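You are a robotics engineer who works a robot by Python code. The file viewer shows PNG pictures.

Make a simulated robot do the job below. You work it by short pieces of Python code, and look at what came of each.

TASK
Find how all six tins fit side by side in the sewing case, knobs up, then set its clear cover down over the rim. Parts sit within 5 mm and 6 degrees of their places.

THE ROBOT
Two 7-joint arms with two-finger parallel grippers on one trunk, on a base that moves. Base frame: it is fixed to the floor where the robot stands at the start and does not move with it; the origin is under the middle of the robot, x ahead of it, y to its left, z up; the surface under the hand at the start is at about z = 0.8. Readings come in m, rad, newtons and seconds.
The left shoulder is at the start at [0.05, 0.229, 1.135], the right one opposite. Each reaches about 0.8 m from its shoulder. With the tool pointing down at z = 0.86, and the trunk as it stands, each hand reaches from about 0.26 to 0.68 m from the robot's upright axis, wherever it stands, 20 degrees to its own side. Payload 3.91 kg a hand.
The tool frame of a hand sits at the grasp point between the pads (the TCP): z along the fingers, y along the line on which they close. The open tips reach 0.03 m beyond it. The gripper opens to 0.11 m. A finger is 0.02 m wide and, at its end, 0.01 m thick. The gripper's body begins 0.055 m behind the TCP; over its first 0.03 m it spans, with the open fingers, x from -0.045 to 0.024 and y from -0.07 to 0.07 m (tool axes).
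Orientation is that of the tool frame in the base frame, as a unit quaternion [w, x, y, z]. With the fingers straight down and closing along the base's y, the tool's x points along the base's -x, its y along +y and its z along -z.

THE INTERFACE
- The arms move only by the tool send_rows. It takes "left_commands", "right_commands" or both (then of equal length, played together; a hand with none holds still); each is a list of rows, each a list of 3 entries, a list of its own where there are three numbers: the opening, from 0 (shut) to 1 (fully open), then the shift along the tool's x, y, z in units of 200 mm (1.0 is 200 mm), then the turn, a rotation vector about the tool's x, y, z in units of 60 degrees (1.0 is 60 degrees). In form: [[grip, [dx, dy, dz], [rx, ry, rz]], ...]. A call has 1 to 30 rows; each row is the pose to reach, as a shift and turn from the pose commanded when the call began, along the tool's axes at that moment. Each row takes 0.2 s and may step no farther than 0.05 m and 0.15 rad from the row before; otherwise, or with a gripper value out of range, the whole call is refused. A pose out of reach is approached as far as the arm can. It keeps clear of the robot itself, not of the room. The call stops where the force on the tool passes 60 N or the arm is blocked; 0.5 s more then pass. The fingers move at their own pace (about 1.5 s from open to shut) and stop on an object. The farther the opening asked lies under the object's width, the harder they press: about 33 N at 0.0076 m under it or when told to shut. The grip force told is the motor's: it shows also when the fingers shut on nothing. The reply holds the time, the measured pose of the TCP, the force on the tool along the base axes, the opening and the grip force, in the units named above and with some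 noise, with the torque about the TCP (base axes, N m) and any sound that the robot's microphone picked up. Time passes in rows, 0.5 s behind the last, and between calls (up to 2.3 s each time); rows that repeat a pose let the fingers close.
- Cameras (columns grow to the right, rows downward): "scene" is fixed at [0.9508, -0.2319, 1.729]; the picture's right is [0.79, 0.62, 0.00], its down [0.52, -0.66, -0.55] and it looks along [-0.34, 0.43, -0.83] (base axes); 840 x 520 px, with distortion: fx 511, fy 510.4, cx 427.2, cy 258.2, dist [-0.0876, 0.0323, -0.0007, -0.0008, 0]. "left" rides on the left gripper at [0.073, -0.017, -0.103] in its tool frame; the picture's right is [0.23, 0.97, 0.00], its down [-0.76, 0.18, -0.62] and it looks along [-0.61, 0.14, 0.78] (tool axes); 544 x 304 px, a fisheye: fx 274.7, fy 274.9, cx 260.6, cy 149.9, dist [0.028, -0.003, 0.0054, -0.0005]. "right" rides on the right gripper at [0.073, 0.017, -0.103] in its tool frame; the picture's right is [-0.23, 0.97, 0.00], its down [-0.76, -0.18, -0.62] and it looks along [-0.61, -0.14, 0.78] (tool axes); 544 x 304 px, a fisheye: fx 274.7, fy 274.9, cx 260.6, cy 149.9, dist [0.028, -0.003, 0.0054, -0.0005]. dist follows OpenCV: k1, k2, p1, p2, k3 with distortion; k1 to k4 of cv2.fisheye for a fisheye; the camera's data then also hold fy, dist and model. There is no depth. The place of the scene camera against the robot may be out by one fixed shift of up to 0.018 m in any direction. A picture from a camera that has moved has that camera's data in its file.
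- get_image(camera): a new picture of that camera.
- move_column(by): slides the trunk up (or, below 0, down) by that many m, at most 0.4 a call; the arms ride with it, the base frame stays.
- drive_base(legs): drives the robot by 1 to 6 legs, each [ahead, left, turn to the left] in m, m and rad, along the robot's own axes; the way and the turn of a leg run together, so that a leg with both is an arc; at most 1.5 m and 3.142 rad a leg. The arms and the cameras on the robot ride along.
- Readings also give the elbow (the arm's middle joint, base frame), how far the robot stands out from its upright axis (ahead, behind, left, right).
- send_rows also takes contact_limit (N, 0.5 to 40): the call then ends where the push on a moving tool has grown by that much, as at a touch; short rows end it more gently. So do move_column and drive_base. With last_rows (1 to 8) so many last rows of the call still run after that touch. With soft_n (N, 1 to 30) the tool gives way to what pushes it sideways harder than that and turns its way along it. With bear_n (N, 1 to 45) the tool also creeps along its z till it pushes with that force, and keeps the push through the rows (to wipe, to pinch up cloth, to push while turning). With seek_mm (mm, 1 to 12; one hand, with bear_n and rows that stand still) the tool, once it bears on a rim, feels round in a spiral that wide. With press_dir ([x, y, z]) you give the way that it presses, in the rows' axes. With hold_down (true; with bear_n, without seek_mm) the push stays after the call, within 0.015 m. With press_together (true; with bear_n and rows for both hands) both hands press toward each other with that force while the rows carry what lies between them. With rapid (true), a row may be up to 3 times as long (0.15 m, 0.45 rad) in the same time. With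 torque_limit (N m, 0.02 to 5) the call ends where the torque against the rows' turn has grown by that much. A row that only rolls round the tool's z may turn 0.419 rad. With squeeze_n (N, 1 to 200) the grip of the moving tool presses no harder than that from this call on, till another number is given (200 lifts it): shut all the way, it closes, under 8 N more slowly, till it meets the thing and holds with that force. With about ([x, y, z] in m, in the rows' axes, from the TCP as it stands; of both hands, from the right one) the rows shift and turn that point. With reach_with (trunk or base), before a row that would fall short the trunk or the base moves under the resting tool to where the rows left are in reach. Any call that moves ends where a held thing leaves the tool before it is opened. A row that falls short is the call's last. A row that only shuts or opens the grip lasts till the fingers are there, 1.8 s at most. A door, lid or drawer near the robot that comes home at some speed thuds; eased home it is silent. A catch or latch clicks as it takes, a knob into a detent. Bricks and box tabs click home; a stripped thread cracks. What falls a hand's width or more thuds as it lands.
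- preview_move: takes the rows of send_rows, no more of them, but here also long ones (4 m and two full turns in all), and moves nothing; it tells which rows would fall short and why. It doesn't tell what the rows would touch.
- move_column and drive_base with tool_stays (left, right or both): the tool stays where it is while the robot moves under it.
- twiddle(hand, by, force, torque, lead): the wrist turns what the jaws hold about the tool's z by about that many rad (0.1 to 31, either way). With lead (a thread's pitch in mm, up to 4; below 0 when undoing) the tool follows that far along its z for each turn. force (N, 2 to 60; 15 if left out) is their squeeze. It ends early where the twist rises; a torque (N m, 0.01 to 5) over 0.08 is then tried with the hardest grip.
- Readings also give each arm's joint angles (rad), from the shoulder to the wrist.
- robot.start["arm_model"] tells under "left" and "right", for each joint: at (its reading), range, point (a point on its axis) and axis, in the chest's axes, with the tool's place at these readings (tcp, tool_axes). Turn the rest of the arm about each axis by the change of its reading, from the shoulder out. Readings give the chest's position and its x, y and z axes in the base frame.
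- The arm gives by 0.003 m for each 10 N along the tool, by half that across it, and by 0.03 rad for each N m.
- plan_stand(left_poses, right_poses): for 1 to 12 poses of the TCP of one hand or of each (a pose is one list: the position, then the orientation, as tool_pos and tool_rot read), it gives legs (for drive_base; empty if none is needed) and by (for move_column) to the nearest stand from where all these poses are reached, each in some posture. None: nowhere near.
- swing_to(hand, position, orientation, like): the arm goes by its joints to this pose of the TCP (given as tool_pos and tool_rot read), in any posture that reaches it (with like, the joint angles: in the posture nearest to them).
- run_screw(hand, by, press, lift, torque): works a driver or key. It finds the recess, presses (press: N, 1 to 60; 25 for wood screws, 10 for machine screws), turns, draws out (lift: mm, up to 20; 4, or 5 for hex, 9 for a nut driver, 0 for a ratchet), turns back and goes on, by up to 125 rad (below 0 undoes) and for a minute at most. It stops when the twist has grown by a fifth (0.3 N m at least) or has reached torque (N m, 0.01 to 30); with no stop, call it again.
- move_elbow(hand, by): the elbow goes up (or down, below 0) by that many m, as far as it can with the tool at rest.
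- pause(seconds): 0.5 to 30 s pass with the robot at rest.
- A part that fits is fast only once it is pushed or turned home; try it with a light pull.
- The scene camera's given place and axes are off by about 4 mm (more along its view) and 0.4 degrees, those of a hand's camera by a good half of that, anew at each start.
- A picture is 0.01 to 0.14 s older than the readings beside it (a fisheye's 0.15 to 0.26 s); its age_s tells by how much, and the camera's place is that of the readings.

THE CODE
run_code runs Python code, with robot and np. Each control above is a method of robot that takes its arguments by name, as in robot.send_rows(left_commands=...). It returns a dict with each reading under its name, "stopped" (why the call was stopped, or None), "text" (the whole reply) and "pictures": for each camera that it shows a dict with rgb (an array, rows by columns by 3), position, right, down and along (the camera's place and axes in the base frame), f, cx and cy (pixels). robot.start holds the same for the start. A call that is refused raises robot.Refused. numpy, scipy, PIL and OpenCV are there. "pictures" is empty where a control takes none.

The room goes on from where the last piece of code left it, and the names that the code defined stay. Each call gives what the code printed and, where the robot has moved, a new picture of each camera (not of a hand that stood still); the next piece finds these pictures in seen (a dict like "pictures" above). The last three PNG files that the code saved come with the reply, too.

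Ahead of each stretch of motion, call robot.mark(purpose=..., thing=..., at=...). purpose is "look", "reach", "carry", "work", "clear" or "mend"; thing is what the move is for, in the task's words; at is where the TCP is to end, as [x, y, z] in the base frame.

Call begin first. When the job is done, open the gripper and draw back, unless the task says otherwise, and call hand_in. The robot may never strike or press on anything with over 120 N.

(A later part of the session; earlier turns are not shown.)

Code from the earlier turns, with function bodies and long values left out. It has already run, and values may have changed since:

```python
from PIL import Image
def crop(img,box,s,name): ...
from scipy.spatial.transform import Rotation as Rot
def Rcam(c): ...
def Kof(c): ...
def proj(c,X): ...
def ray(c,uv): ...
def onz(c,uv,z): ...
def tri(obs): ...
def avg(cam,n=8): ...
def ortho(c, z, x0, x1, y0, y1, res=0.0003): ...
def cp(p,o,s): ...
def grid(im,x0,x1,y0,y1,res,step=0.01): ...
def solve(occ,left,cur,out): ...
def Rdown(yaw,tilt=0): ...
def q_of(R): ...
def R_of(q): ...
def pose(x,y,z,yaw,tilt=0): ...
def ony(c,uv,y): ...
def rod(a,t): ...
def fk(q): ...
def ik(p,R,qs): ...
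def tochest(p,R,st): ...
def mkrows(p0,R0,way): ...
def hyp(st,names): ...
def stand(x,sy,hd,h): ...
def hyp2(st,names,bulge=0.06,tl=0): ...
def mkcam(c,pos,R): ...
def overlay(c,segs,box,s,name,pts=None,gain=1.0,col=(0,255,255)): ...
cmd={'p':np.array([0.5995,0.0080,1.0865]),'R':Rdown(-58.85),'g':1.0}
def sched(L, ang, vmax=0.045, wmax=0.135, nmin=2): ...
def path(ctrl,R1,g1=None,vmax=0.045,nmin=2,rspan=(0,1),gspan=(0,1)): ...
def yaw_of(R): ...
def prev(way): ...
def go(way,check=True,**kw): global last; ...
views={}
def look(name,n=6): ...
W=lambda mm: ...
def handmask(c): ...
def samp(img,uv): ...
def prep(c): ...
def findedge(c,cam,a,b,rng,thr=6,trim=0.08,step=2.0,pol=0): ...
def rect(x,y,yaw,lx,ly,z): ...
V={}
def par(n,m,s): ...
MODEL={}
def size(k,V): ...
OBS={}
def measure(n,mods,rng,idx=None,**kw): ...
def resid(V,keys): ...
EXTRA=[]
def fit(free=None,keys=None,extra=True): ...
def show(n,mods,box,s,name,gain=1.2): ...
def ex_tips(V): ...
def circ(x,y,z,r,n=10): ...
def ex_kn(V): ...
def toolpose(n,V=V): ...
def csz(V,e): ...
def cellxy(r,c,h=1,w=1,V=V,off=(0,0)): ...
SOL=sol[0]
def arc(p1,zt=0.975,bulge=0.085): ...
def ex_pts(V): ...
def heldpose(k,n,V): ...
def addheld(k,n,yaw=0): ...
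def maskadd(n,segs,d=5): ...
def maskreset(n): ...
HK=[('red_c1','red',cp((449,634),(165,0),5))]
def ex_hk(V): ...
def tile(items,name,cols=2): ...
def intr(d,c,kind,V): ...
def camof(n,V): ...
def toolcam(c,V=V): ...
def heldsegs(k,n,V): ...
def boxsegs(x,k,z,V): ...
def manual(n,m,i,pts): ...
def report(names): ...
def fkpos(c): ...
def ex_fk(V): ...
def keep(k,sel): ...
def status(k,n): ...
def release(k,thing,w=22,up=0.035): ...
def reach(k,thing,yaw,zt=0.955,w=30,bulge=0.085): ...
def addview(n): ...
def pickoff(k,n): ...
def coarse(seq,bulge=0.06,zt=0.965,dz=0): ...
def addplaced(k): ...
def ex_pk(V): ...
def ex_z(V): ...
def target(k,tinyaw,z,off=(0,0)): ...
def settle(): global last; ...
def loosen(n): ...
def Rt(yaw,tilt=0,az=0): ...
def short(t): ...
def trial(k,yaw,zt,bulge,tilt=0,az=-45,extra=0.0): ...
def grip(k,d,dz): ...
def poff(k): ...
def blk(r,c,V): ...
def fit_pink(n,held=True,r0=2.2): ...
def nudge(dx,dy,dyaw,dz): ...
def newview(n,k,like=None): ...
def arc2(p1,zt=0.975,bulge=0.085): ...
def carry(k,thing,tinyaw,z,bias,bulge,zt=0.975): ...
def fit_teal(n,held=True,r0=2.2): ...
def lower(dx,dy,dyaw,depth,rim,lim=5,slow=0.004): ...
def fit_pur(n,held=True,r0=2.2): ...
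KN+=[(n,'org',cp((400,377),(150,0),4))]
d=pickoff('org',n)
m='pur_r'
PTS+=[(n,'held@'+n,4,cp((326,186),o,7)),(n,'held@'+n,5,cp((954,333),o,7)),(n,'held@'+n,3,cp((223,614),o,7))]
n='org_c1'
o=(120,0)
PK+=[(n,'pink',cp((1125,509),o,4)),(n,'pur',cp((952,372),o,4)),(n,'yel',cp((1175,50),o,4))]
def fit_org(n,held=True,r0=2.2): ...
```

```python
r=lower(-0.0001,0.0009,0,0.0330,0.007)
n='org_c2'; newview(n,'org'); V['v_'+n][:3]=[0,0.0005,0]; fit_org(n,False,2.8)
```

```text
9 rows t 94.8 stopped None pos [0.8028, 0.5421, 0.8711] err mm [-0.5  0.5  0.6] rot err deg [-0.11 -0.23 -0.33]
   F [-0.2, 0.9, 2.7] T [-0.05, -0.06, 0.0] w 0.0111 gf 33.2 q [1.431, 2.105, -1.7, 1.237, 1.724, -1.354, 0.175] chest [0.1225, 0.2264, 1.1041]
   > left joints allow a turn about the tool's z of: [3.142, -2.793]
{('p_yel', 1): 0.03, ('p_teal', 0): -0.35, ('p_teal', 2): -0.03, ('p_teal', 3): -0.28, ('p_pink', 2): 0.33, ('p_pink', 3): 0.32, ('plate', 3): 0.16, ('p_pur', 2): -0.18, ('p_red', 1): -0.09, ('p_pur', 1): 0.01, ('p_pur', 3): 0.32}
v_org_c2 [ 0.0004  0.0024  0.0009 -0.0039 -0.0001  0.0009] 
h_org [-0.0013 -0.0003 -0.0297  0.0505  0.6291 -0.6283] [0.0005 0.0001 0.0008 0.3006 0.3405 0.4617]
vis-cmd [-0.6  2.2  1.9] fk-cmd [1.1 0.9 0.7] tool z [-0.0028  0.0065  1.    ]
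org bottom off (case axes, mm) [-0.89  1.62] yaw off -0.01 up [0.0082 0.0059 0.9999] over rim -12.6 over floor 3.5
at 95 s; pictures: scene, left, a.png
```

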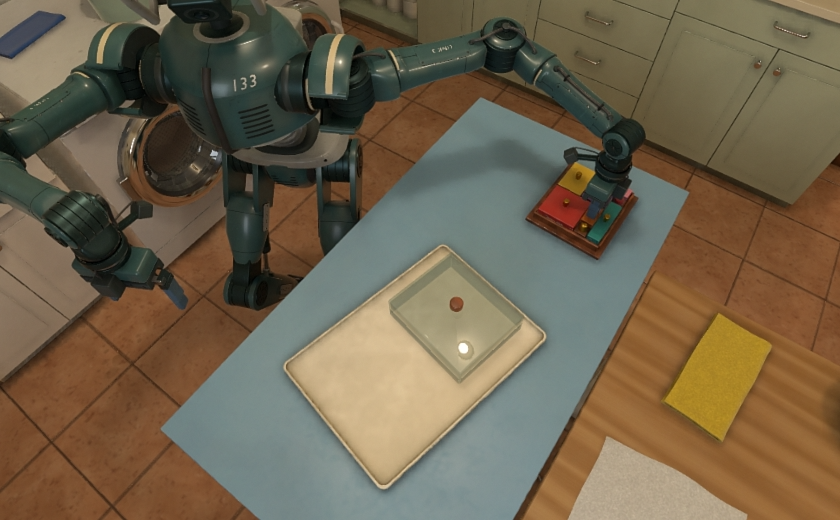

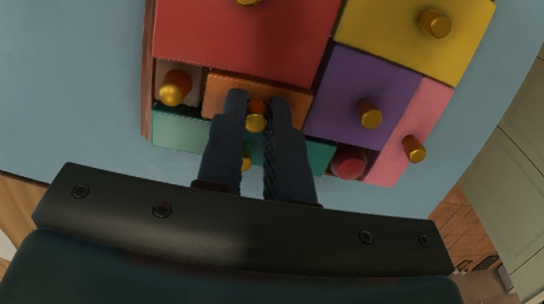

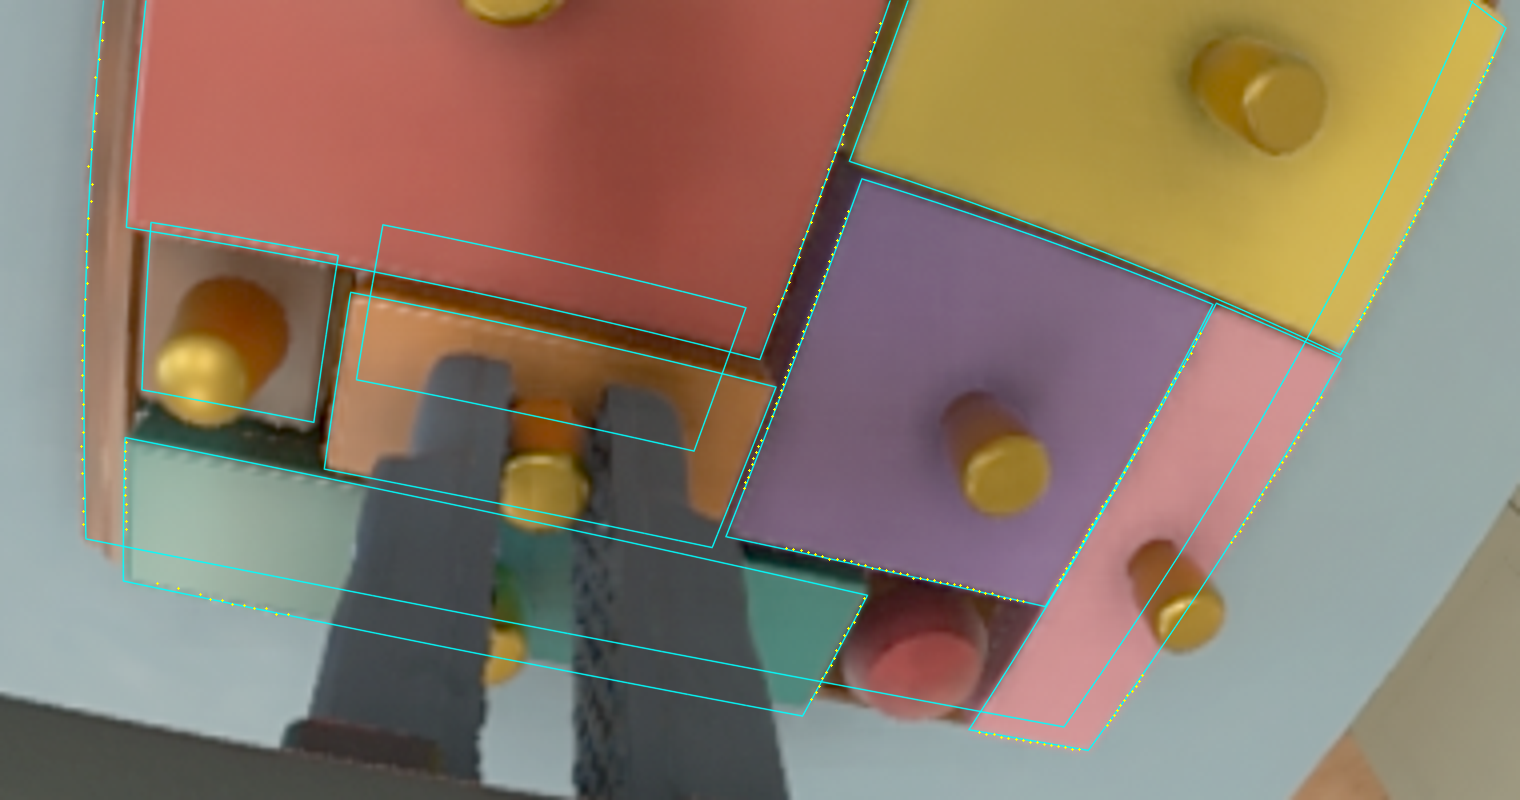

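```python
release('org','orange tin')
for m in ('pur_g','org_g','teal_g'):
    pass
par('cov',[.711,.160,-9.3],[.005,.005,2]); par('covs',[.198,.168,.805,.818],[.004,.004,.002,.004]); par('covu',[.196,.166,.857],[.004,.004,.004])
def covsegs(V): 
    s=V['covs'];u=V['covu']; return rect(0,0,0,s[0],s[1],s[2]-u[2])+rect(0,0,0,s[0],s[1],s[3]-u[2])+rect(0,0,0,u[0],u[1],0)
def cov0(V):
    M=Rot.from_euler('z',V['cov'][2],degrees=True).as_matrix(); p=np.r_[V['cov'][:2],V['covu'][2]]
    return [(p+M@a,p+M@b) for a,b in covsegs(V)]
MODEL['cov']=cov0
o=(375,235)
PTS+=[('sc0','cov',8,cp((82,402),o,6)),('sc0','cov',9,cp((457,103),o,6)),('sc0','cov',0,cp((90,468),o,6)),('sc0','cov',3,cp((507,892),o,6)),('sc0','cov',2,cp((876,562),o,6)),
('pur_h','cov',0,cp((755,353),(150,0),4)),('pur_h','cov',1,cp((1296,521),(150,0),4)),('pur_h','cov',9,cp((1418,664),(150,0),4)),
('org_h','cov',3,cp((755,198),(150,0),4)),('org_h','cov',11,cp((848,326),(150,0),4))]
sd=fit(['cov','covs','covu'],[]); report(['cov','covs','covu']); print(ex_pts(V)[-20:].round(1))
tile([(camof('pur_h',V),cov0(V),(310,75,520,235),3,1.0),(camof('org_h',V),cov0(V),(330,0,544,160),3,1.0),(camof('yel_h',V),cov0(V),(334,0,544,230),3,1.0),(camof('l1',V),cov0(V),(300,0,510,120),3,1.0)],'a.png')
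def enh(c,box,s,name,lo=1,hi=99):
    a=c['rgb'][box[1]:box[3],box[0]:box[2]].astype(float); l,h=np.percentile(a,[lo,hi]); a=np.clip((a-l)/(h-l)*255,0,255).astype(np.uint8)
    Image.fromarray(a).resize((a.shape[1]*s,a.shape[0]*s),Image.BICUBIC).save(name)
enh(views['org_g'],(350,0,544,140),7,'b.png')
tile([(views['red_g'],[],(455,230,505,285),10,1.4),(views['yel_h2'],[],(494,180,544,235),10,1.4),(views['red_h'],[],(440,200,490,255),10,1.4),(views['l1'],[],(390,0,440,55),10,1.4)],'c.png')
```

```text
4 rows t 96.3 stopped None pos [0.8039, 0.5442, 0.9048] err mm [ 0.6  2.6 -0.7] rot err deg [-0.22 -0.23 -0.33]
   F [0.8, -0.3, 0.0] T [-0.02, -0.01, -0.02] w 0.0221 gf 0.0 q [1.386, 2.122, -1.581, 1.243, 1.719, -1.44, 0.175] chest [0.1227, 0.2264, 1.104]
   > left joints allow a turn about the tool's z of: [3.142, -2.793]
cov [ 0.7101  0.1592 -9.2636] [0.0003 0.0005 0.1271]
covs [0.1973 0.1677 0.8024 0.818 ] [0.0006 0.0008 0.0008 0.004 ]
covu [0.1984 0.1681 0.8581] [0.0007 0.0009 0.0007]
[-0.6 -2.1  0.9 -0.6  0.5  1.9 -1.   0.9 -2.2  0.4 -0.7 -1.1  0.1  1.7
 -0.  -0.4  1.2  1.8  0.2 -0.8]
at 96 s; pictures: scene, left, a.png, b.png, c.png
```

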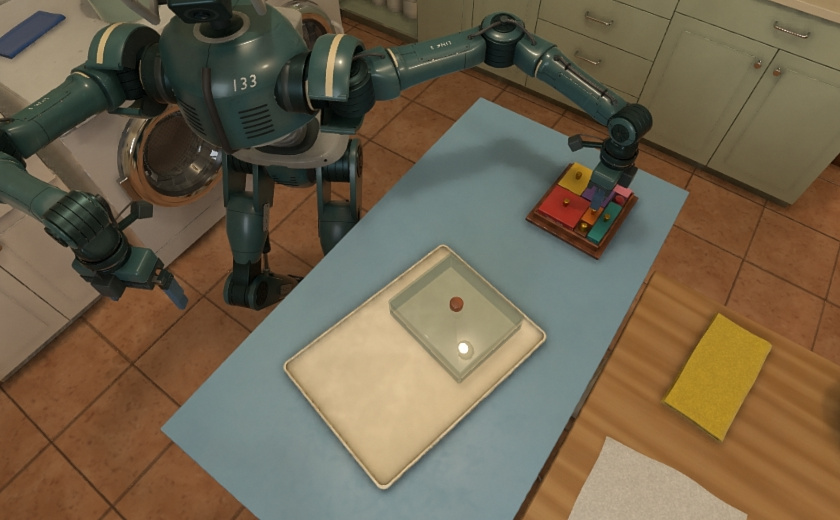

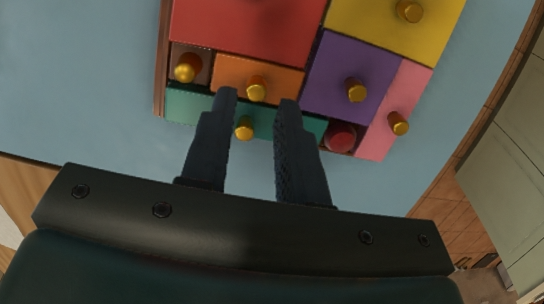

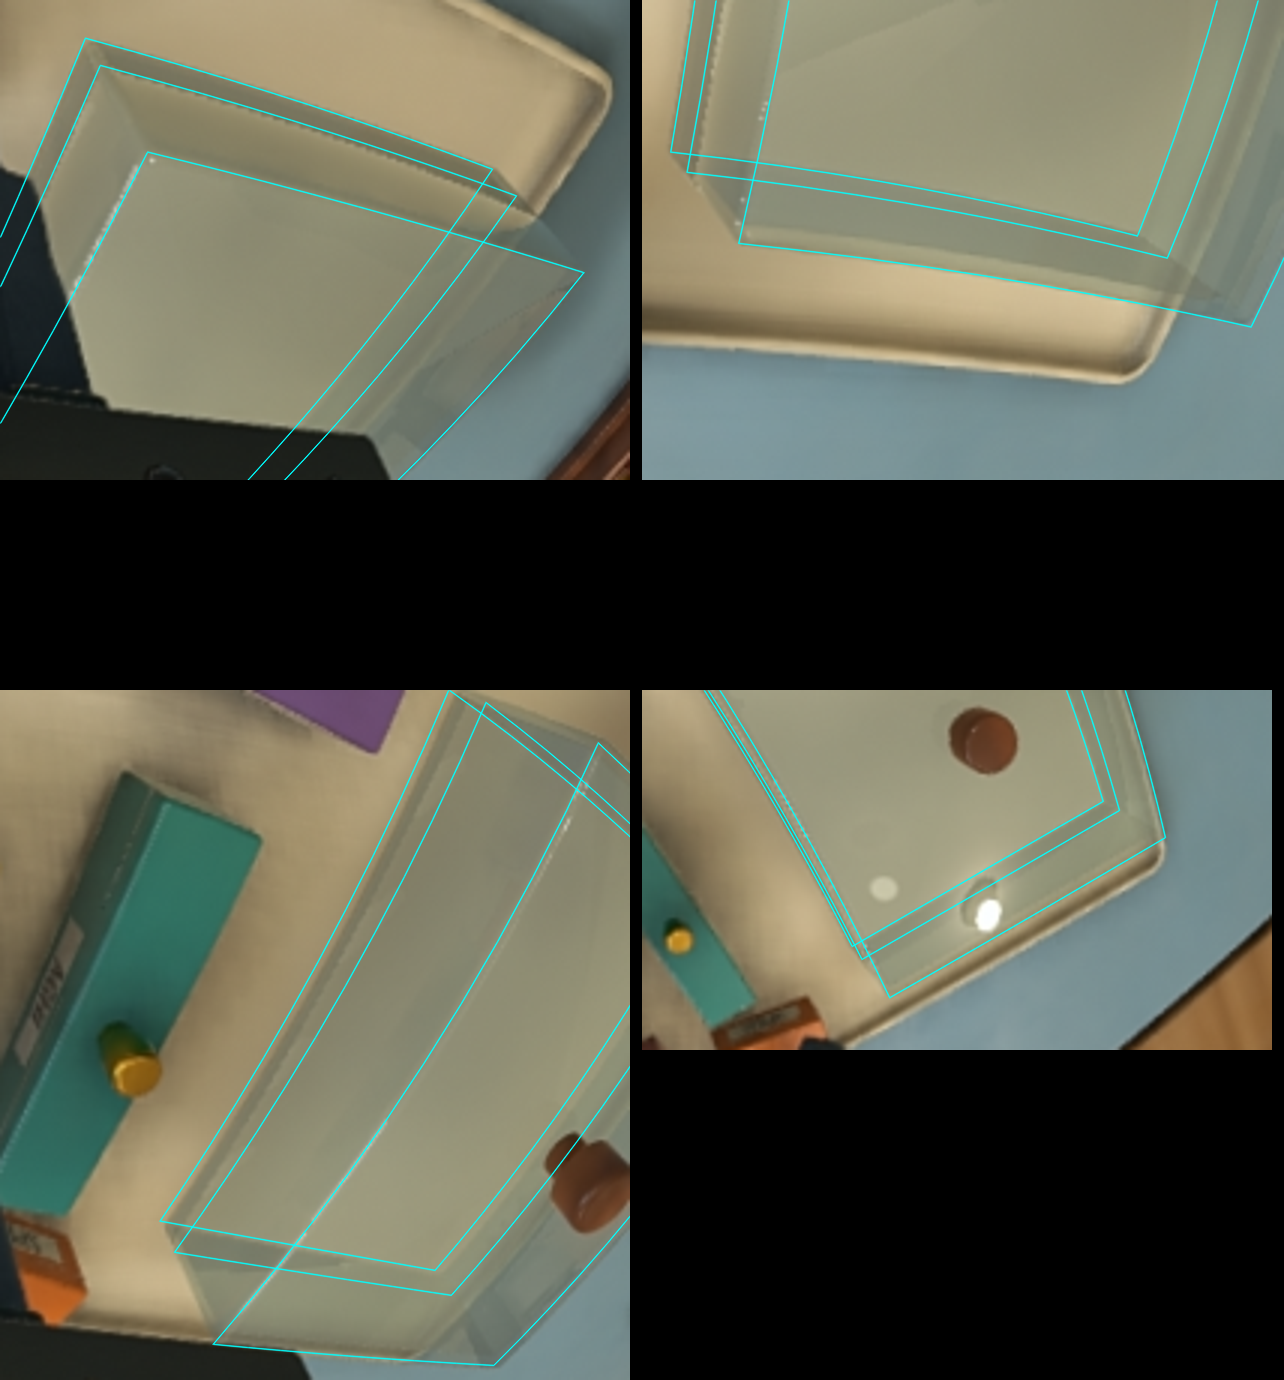

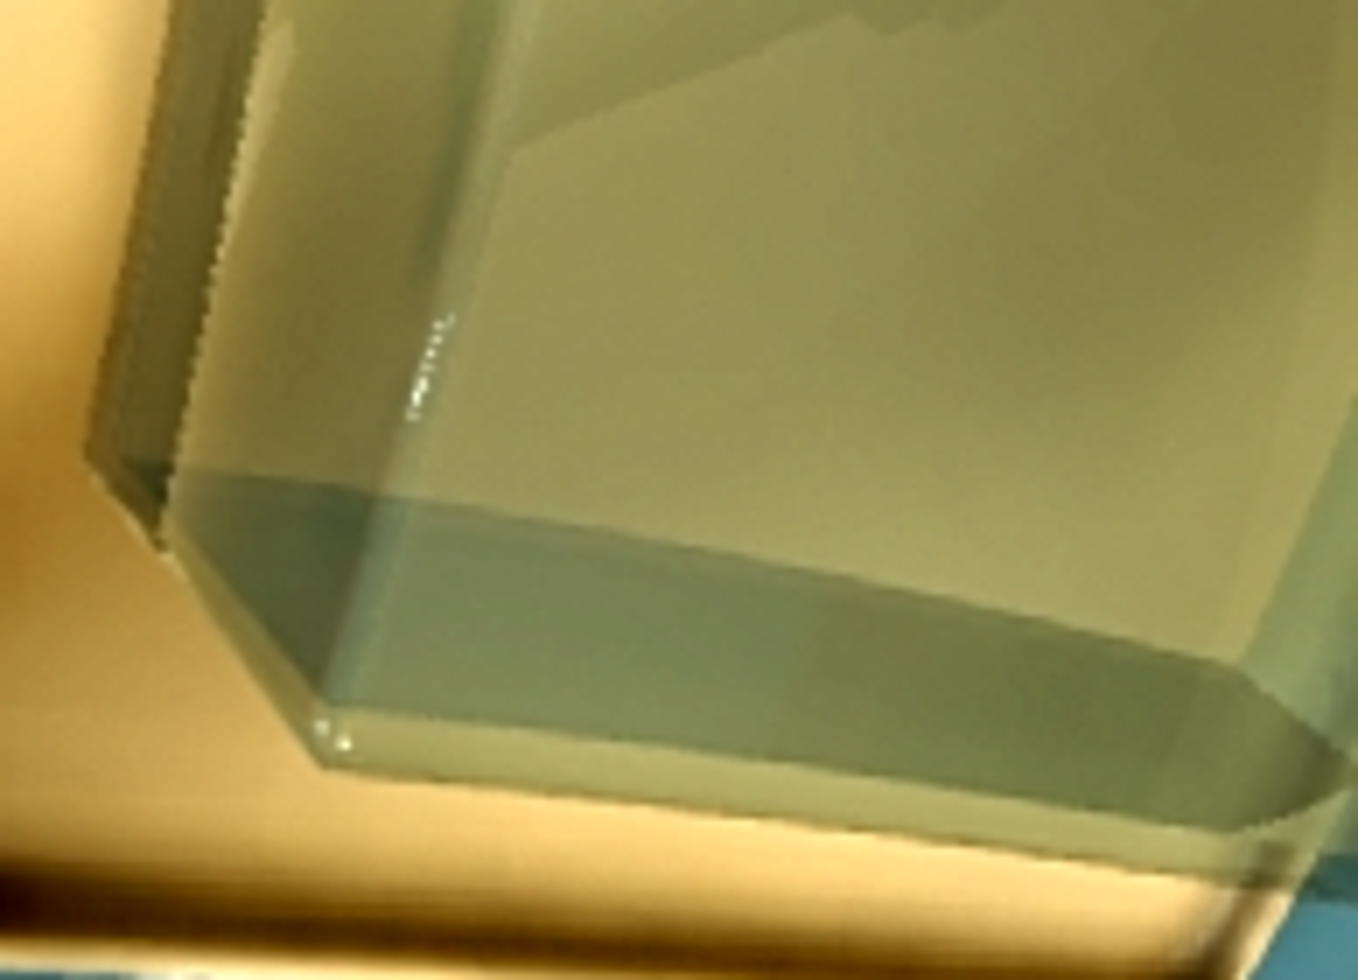

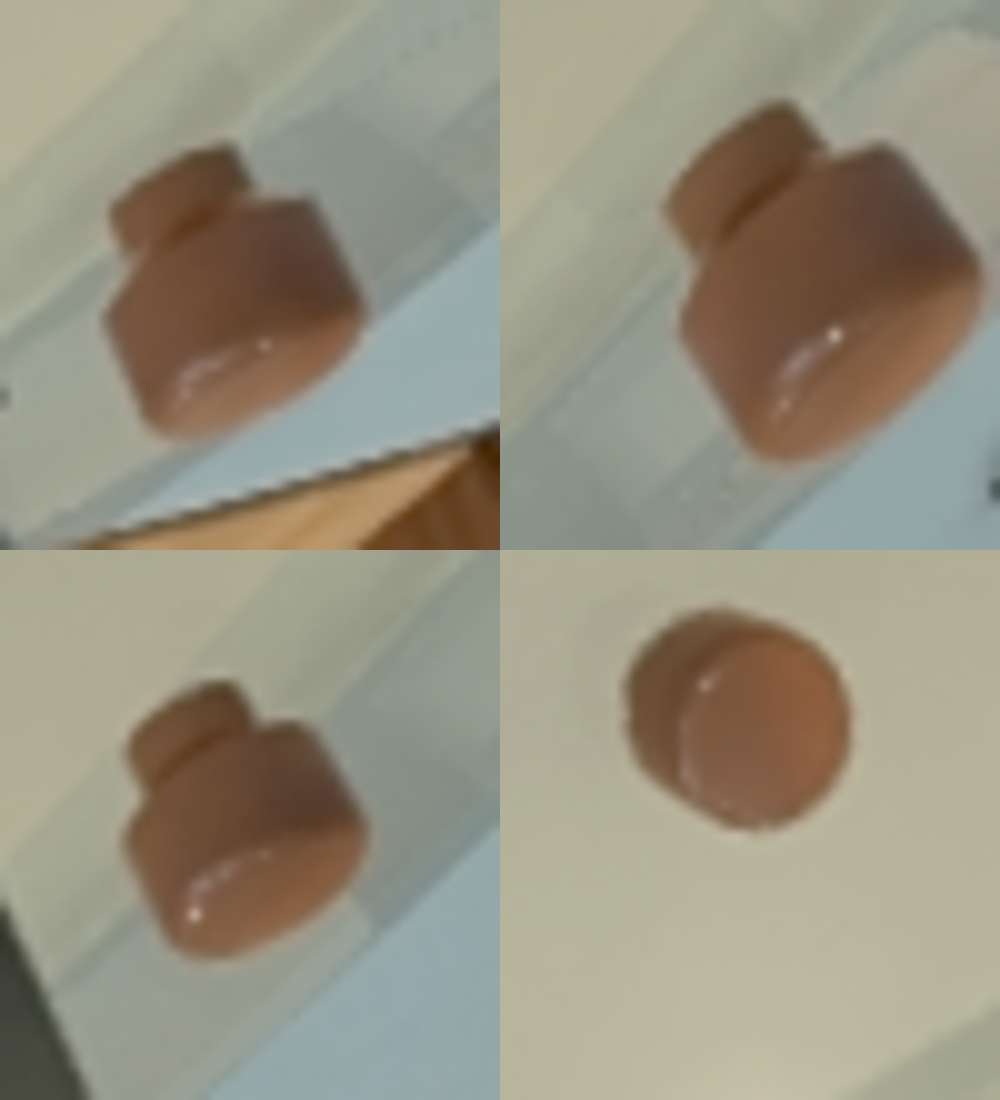

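```python
par('ck',[.012,.8815,.868],[.002,.003,.003])
MODEL['ck']=lambda V: circ(*V['cov'][:2],V['ck'][1],V['ck'][0],16)+circ(*V['cov'][:2],V['ck'][2],V['ck'][0],16)+circ(*V['cov'][:2],V['covu'][2],.0075,16)
tile([(camof(m,V),MODEL['ck'](V),b,10,1.4) for m,b in [('red_g',(455,230,505,285)),('yel_h2',(494,180,544,235)),('red_h',(440,200,490,255)),('l1',(390,0,440,55))]],'c.png')
t=np.r_[V['cov'][:2]+[0.001,-0.0015],0.926]; R=Rdown(35.7)
way=path(arc2(t,0.965,0.02),R,W(44),rspan=(.1,.9))
e=np.r_[V['case'][:2],.90]
w2=way+[(0,t+[0,0,-.036],R),(0,t+[0,0,.03],R)]+[(0,np.r_[(t+(e-t)*s)[:2],.985],Rdown(35.7-79.2*s)) for s in (.2,.4,.6,.8)]+[(0,e+[0,0,.06],Rdown(-43.5)),(0,e,Rdown(-43.5))]
chk=prev(w2); print(chk); assert chk.startswith('every')
robot.mark(purpose='reach',thing='clear cover',at=[float(t[0]),float(t[1]),0.893])
go(way); n='cov_h'; look(n); addview(n); loosen(n)
overlay(camof(n,V),cov0(V)[:4]+cov0(V)[8:]+MODEL['ck'](V),(40,0,500,220),3,'a.png')
enh(views[n],(40,0,500,220),3,'b.png',25,99.5)
```

```text
every row is in reach
13 rows t 99.3 stopped None pos [0.7098, 0.1582, 0.9281] err mm [-1.3  0.5  2.1] rot err deg [ 0.18 -0.18 -0.32]
   F [0.8, 0.1, 0.0] T [-0.02, -0.01, 0.03] w 0.0437 gf 0.0 q [1.168, 1.569, -1.126, 1.871, 1.58, -1.613, 1.948] chest [0.1213, 0.228, 1.106]
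   > left joints allow a turn about the tool's z of: [4.887, -1.047]
at 99 s; pictures: scene, left, c.png, a.png, b.png
```

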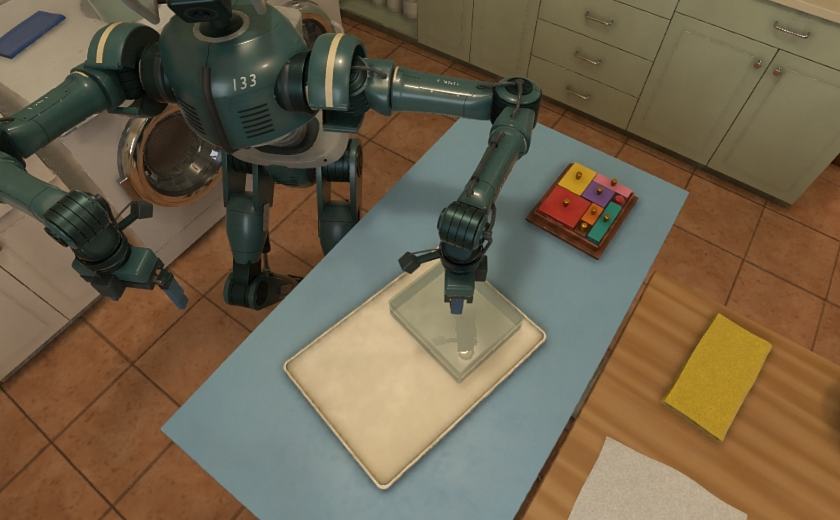

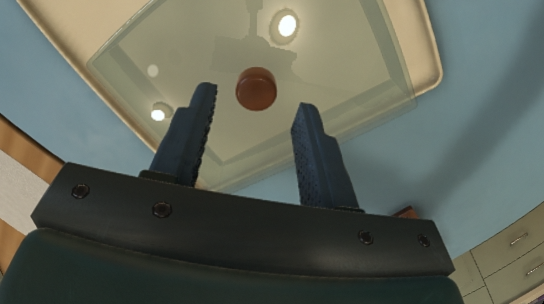

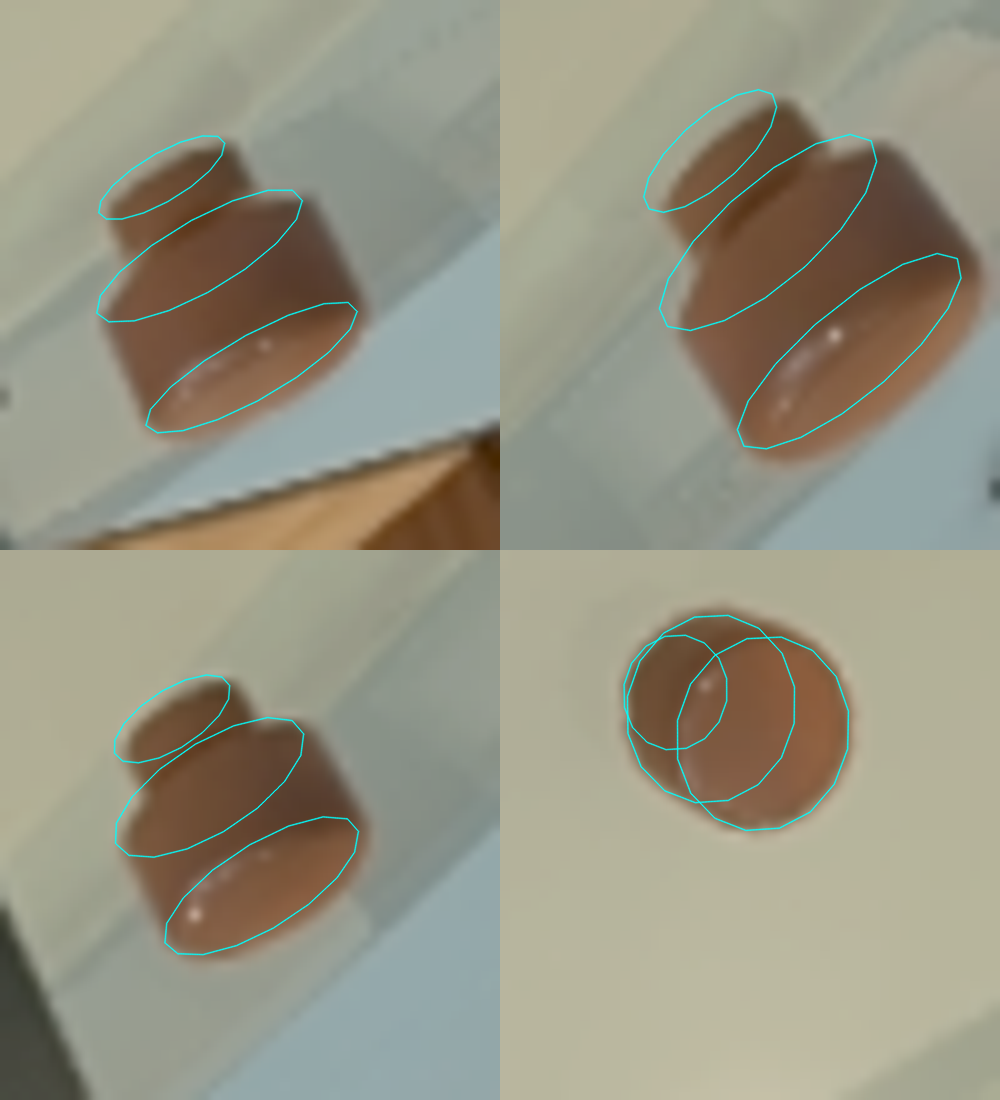

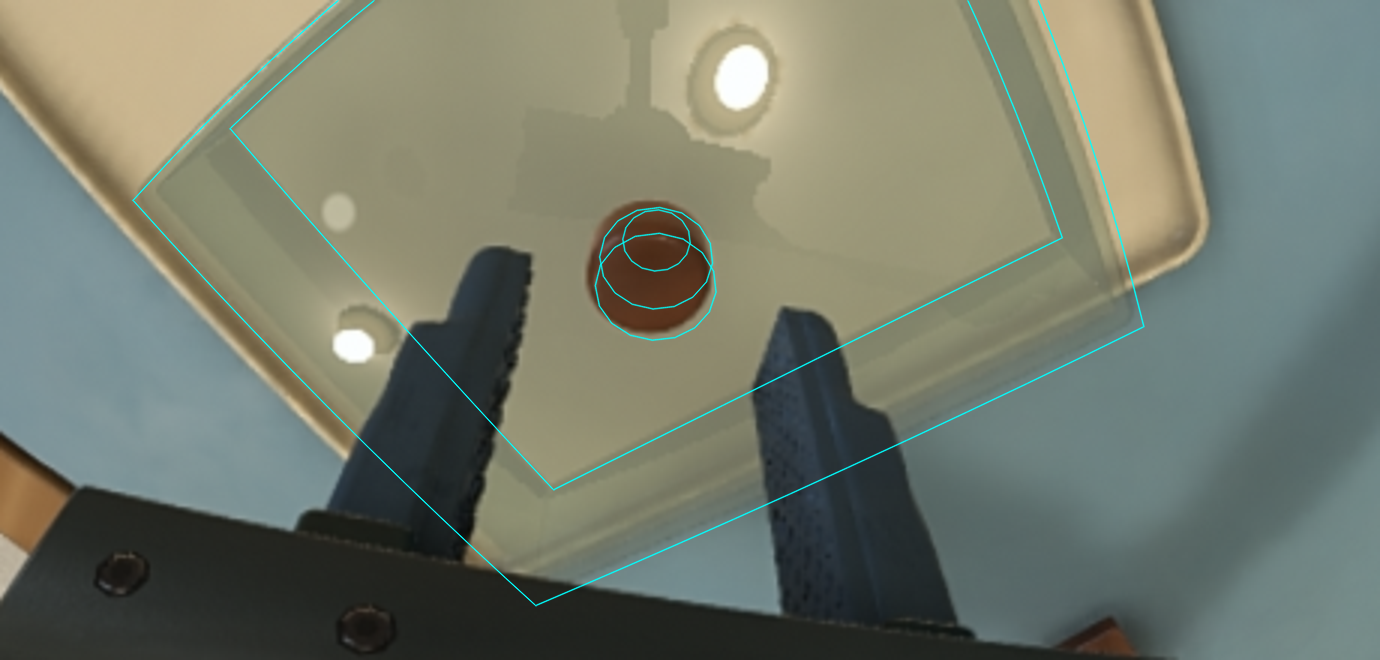

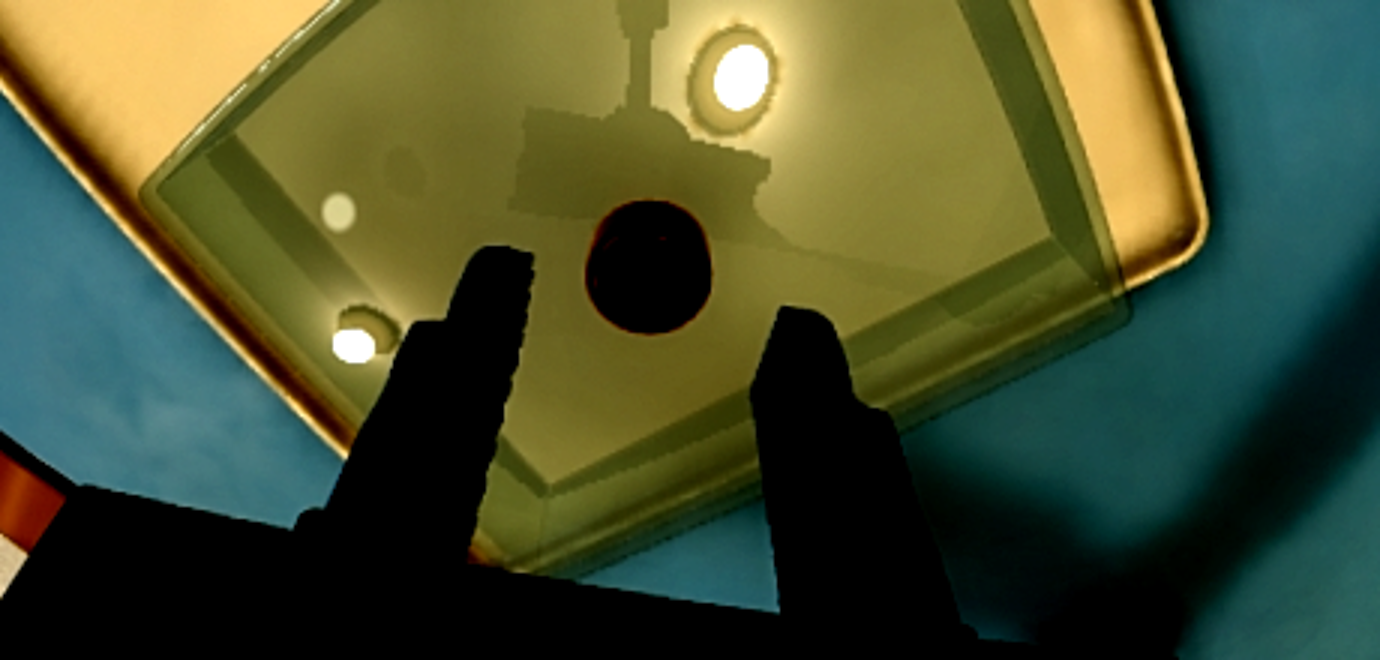

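```python
CK=[('red_g',cp((258,376),(455,230),10)),('yel_h2',cp((368,365),(494,180),10)),('red_h',cp((268,340),(440,200),10)),('l1',cp((264,183),(390,0),10)),('cov_h',cp((649,279),(40,0),3))]
def ex_ck(V): return np.concatenate([(proj(camof(m,V),[*V['cov'][:2],V['ck'][1]])[0]-u)/0.5 for m,u in CK])
EXTRA.append(ex_ck)
fr=['cov','covs','covu','ck','v_cov_h']
PTS+=[('cov_h','cov',11,cp((136,194),(40,0),3)),('cov_h','cov',9,cp((1134,322),(40,0),3))]
sd=fit(fr,[])
for rng in (1.8,1.2):
    measure('cov_h',['cov'],rng,idx=[8,9,10,11],thr=2); measure('org_h',['cov'],rng,idx=[3,10],thr=3); measure('pur_h',['cov'],rng,idx=[0,9],thr=2); measure('yel_h',['cov'],rng,idx=[3],thr=3); measure('red_h',['cov'],rng,idx=[3],thr=3)
    sd=fit(fr,[k for k in OBS if k[1]=='cov'])
report(fr); print({(k[0],k[2]):round(float(np.median(r)),2) for k,r in resid(V,[k for k in OBS if k[1]=='cov']).items()})
p,R=toolpose('cov_h'); d=V['cov'][:2]-p[:2]; print(d*1000,p,yaw_of(R))
assert np.hypot(*d)<0.005
tgt=cmd['p']+[d[0],d[1],-0.034]
way=path([tgt],cmd['R'],W(34),nmin=3); way.append((0.0,way[-1][1],way[-1][2]))
go(way); n='cov_g'; look(n,10); addview(n); loosen(n)
par('h_cov',[0,0,-.035,0,0,-44.8],[.002,.0005,.003,.4,.4,2])
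def covheld(n,V):
    p,R=heldpose('cov',n,V); M=R.as_matrix(); return [(p+M@a,p+M@b) for a,b in covsegs(V)+circ(0,0,V['ck'][1]-V['covu'][2],V['ck'][0],16)]
def addcov(n): MODEL['held@'+n]=lambda V: covheld(n,V)
addcov(n)
for rng in (3,1.8,1.2):
    measure(n,['held@'+n],rng,idx=[8,9,10,11],thr=2); sd=fit(['h_cov'],[k for k in OBS if k[0]==n],extra=False)
report(['h_cov'])
overlay(camof(n,V),covheld(n,V)[8:],(20,0,500,220),3,'a.png',pts=[p for k,o in OBS.items() if k[0]==n for p in o[1]])
enh(views[n],(20,0,500,220),3,'b.png',22,99.5)
```

```text
cov [ 0.7101  0.1593 -9.2563] [0.0002 0.0003 0.0686]
covs [0.1974 0.1691 0.802  0.818 ] [0.0004 0.0006 0.0004 0.004 ]
covu [0.1981 0.1695 0.8585] [0.0004 0.0004 0.0003]
ck [0.012  0.8825 0.868 ] [0.002  0.0003 0.003 ]
v_cov_h [-0.0006  0.0011  0.0037 -0.001  -0.0002  0.0005] [0.0004 0.0004 0.0004 0.0014 0.0013 0.0013]
{('cov_h', 8): 0.01, ('cov_h', 9): 0.28, ('cov_h', 10): -0.11, ('cov_h', 11): 0.16, ('org_h', 3): 0.15, ('org_h', 10): 0.17, ('pur_h', 0): 0.07, ('pur_h', 9): -0.17, ('yel_h', 3): -0.11}
[0.32648407 0.61567384] [0.709793   0.15869752 0.93145057] 35.41036520855405
4 rows t 100.8 stopped None pos [0.7132, 0.1595, 0.8915] err mm [ 1.7  1.2 -0.5] rot err deg [ 0.29 -0.15 -0.32]
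   F [-0.9, 0.0, 0.6] T [0.04, -0.02, -0.02] w 0.0253 gf 32.7 q [1.103, 1.567, -1.175, 1.862, 1.546, -1.506, 1.941] chest [0.1212, 0.228, 1.106]
   > left joints allow a turn about the tool's z of: [4.887, -1.047]
h_cov [  0.0005  -0.0008  -0.0353  -0.4739  -0.222  -45.8329] [0.0002 0.0003 0.0002 0.2981 0.2573 0.1728]
at 101 s; pictures: scene, left, a.png, b.png
```

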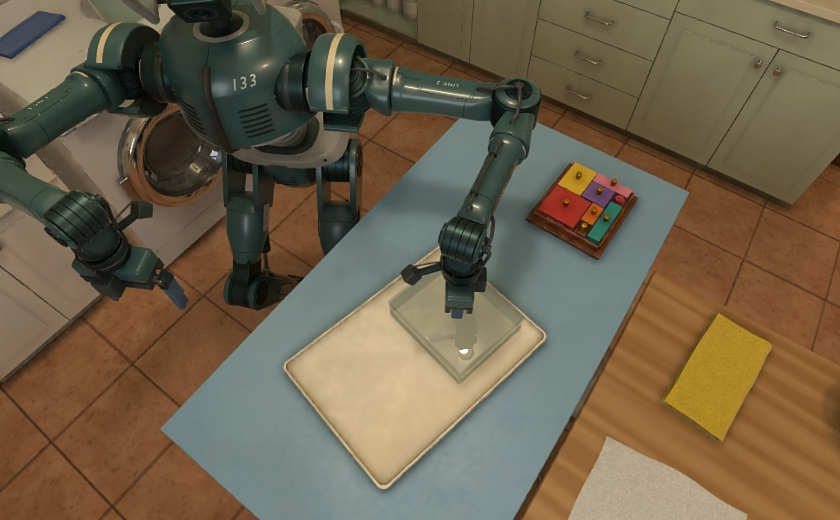

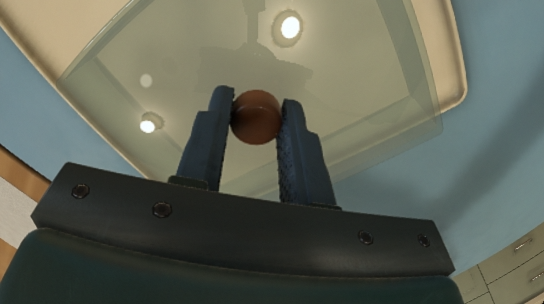

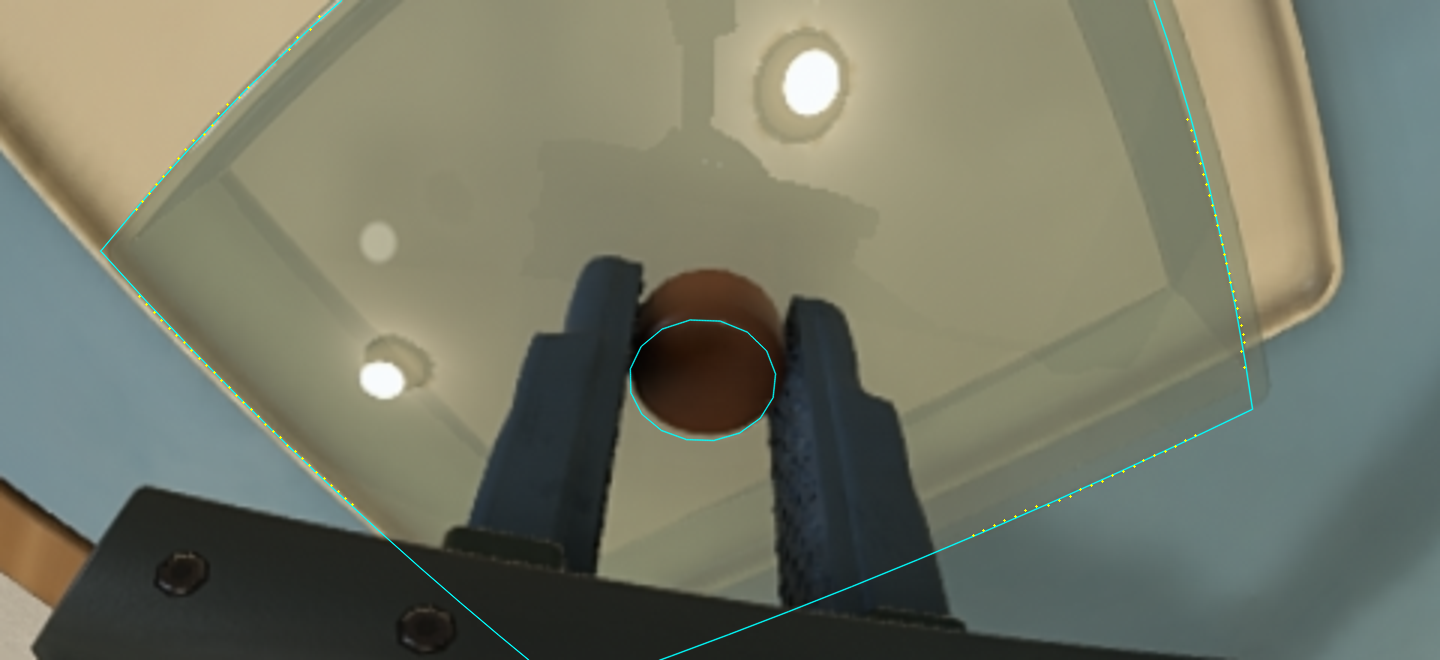

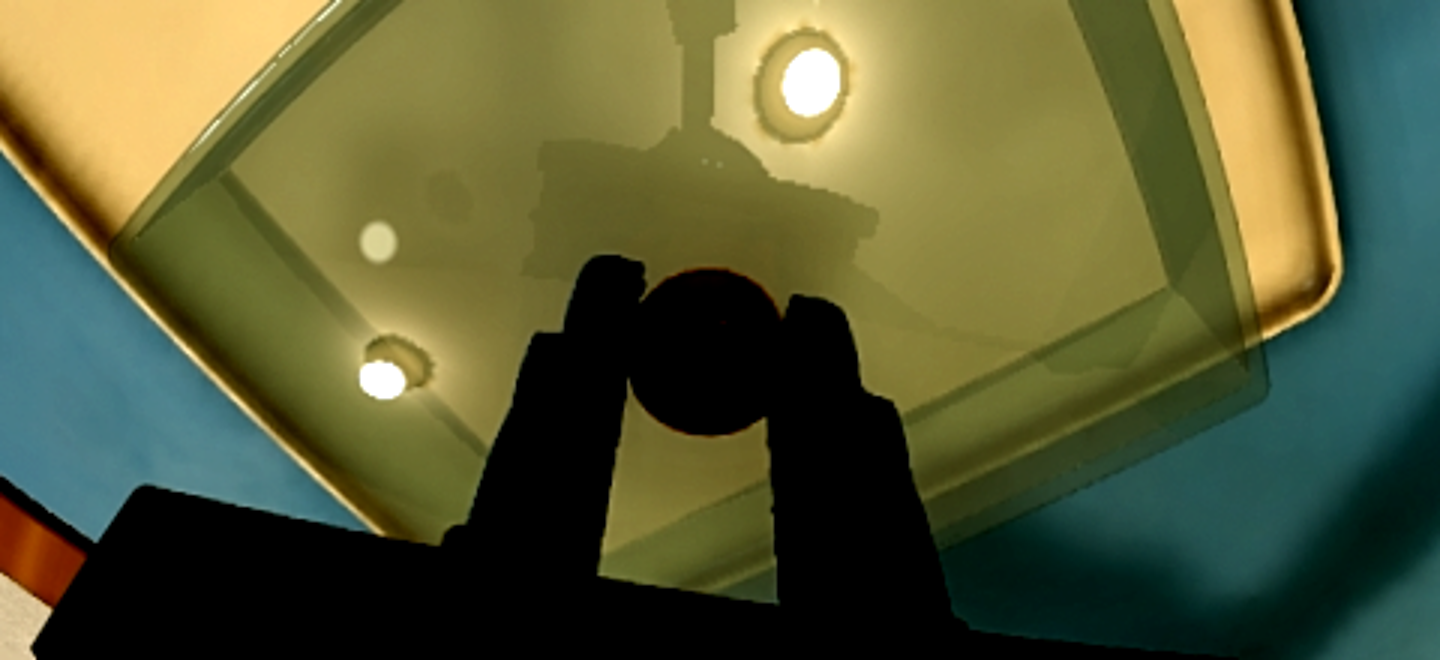

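```python
n='cov_g'
for k in [k for k in OBS if k[0]==n]: OBS.pop(k)
PTS+=[(n,'held@'+n,9,cp((1273,400),(20,0),3)),(n,'held@'+n,11,cp((106,248),(20,0),3))]
V['ck'][0]=0.0125
CH=[(n,cp((704,373),(20,0),3))]
def ex_ch(V):
    o=[]
    for m,u in CH:
        p,R=heldpose('cov',m,V); o.append((proj(camof(m,V),p+R.apply([0,0,V['ck'][1]-V['covu'][2]]))[0]-u)/0.5)
    return np.concatenate(o)
EXTRA.append(ex_ch)
sd=fit(['h_cov'],[]); report(['h_cov'])
for rng in (1.5,1.1):
    measure(n,['held@'+n],rng,idx=[8,9,10],thr=2); sd=fit(['h_cov'],[k for k in OBS if k[0]==n])
report(['h_cov']); print(ex_ch(V),{k[2]:round(float(np.median(r)),2) for k,r in resid(V,[k for k in OBS if k[0]==n]).items()})
overlay(camof(n,V),covheld(n,V)[8:],(20,0,500,220),3,'c.png',pts=[p for k,o in OBS.items() if k[0]==n for p in o[1]])
h=V['h_cov']; yw=V['case'][2]-90-h[5]+0.15
t=np.r_[V['case'][:2]-Rot.from_euler('z',yw,degrees=True).apply([h[0],0,0])[:2]+[0.0005,-0.0012],0.936]; print(t,yw)
way=path(arc2(t+[0,0,.001],0.995,0.03),Rdown(yw),rspan=(.13,.87)); way.append((0.,t,Rdown(yw)))
chk=prev(way+[(0,t+[0,0,-dz],Rdown(yw)) for dz in (.022,.044)]); print(len(way),chk); assert chk.startswith('every')
robot.mark(purpose='carry',thing='clear cover',at=[float(t[0]),float(t[1]),0.898])
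go(way); n='cov_c1'; look(n,10); addview(n); loosen(n); addcov(n); views['sc5']=avg('scene',10)
tops=lambda: sum([MODEL[m](V)[:4] for m in ['plate','p_pink','p_red','p_yel','p_teal','p_pur']],[])
overlay(camof(n,V),covheld(n,V)[8:]+tops(),(20,0,500,220),3,'a.png',gain=1.5)
overlay(views[n],[],(20,0,500,220),3,'b.png',gain=1.5)
```

```text
h_cov [ -0.0023  -0.0004  -0.0341   0.4071   0.4937 -44.6139] [0.0003 0.0002 0.0004 0.3056 0.2724 0.1478]
h_cov [ -0.0025  -0.0004  -0.034    0.077    0.7341 -44.5775] [0.0002 0.0002 0.0002 0.1825 0.2133 0.1147]
[ 0.94483319 -0.10688191] {8: 0.08, 9: -0.09}
[0.77376611 0.56771781 0.936     ] -43.73572491883506
18 every row is in reach
18 rows t 104.6 stopped None pos [0.7746, 0.5702, 0.9384] err mm [0.8 2.5 2.4] rot err deg [-0.21  0.09  0.05]
   F [0.4, 0.4, -1.8] T [0.02, 0.04, -0.05] w 0.0254 gf 32.8 q [1.459, 2.231, -1.496, 1.306, 1.646, -1.576, -0.658] chest [0.1214, 0.2257, 1.1048]
   > left joints allow a turn about the tool's z of: [2.269, -3.665]
at 105 s; pictures: scene, left, c.png, a.png, b.png
```

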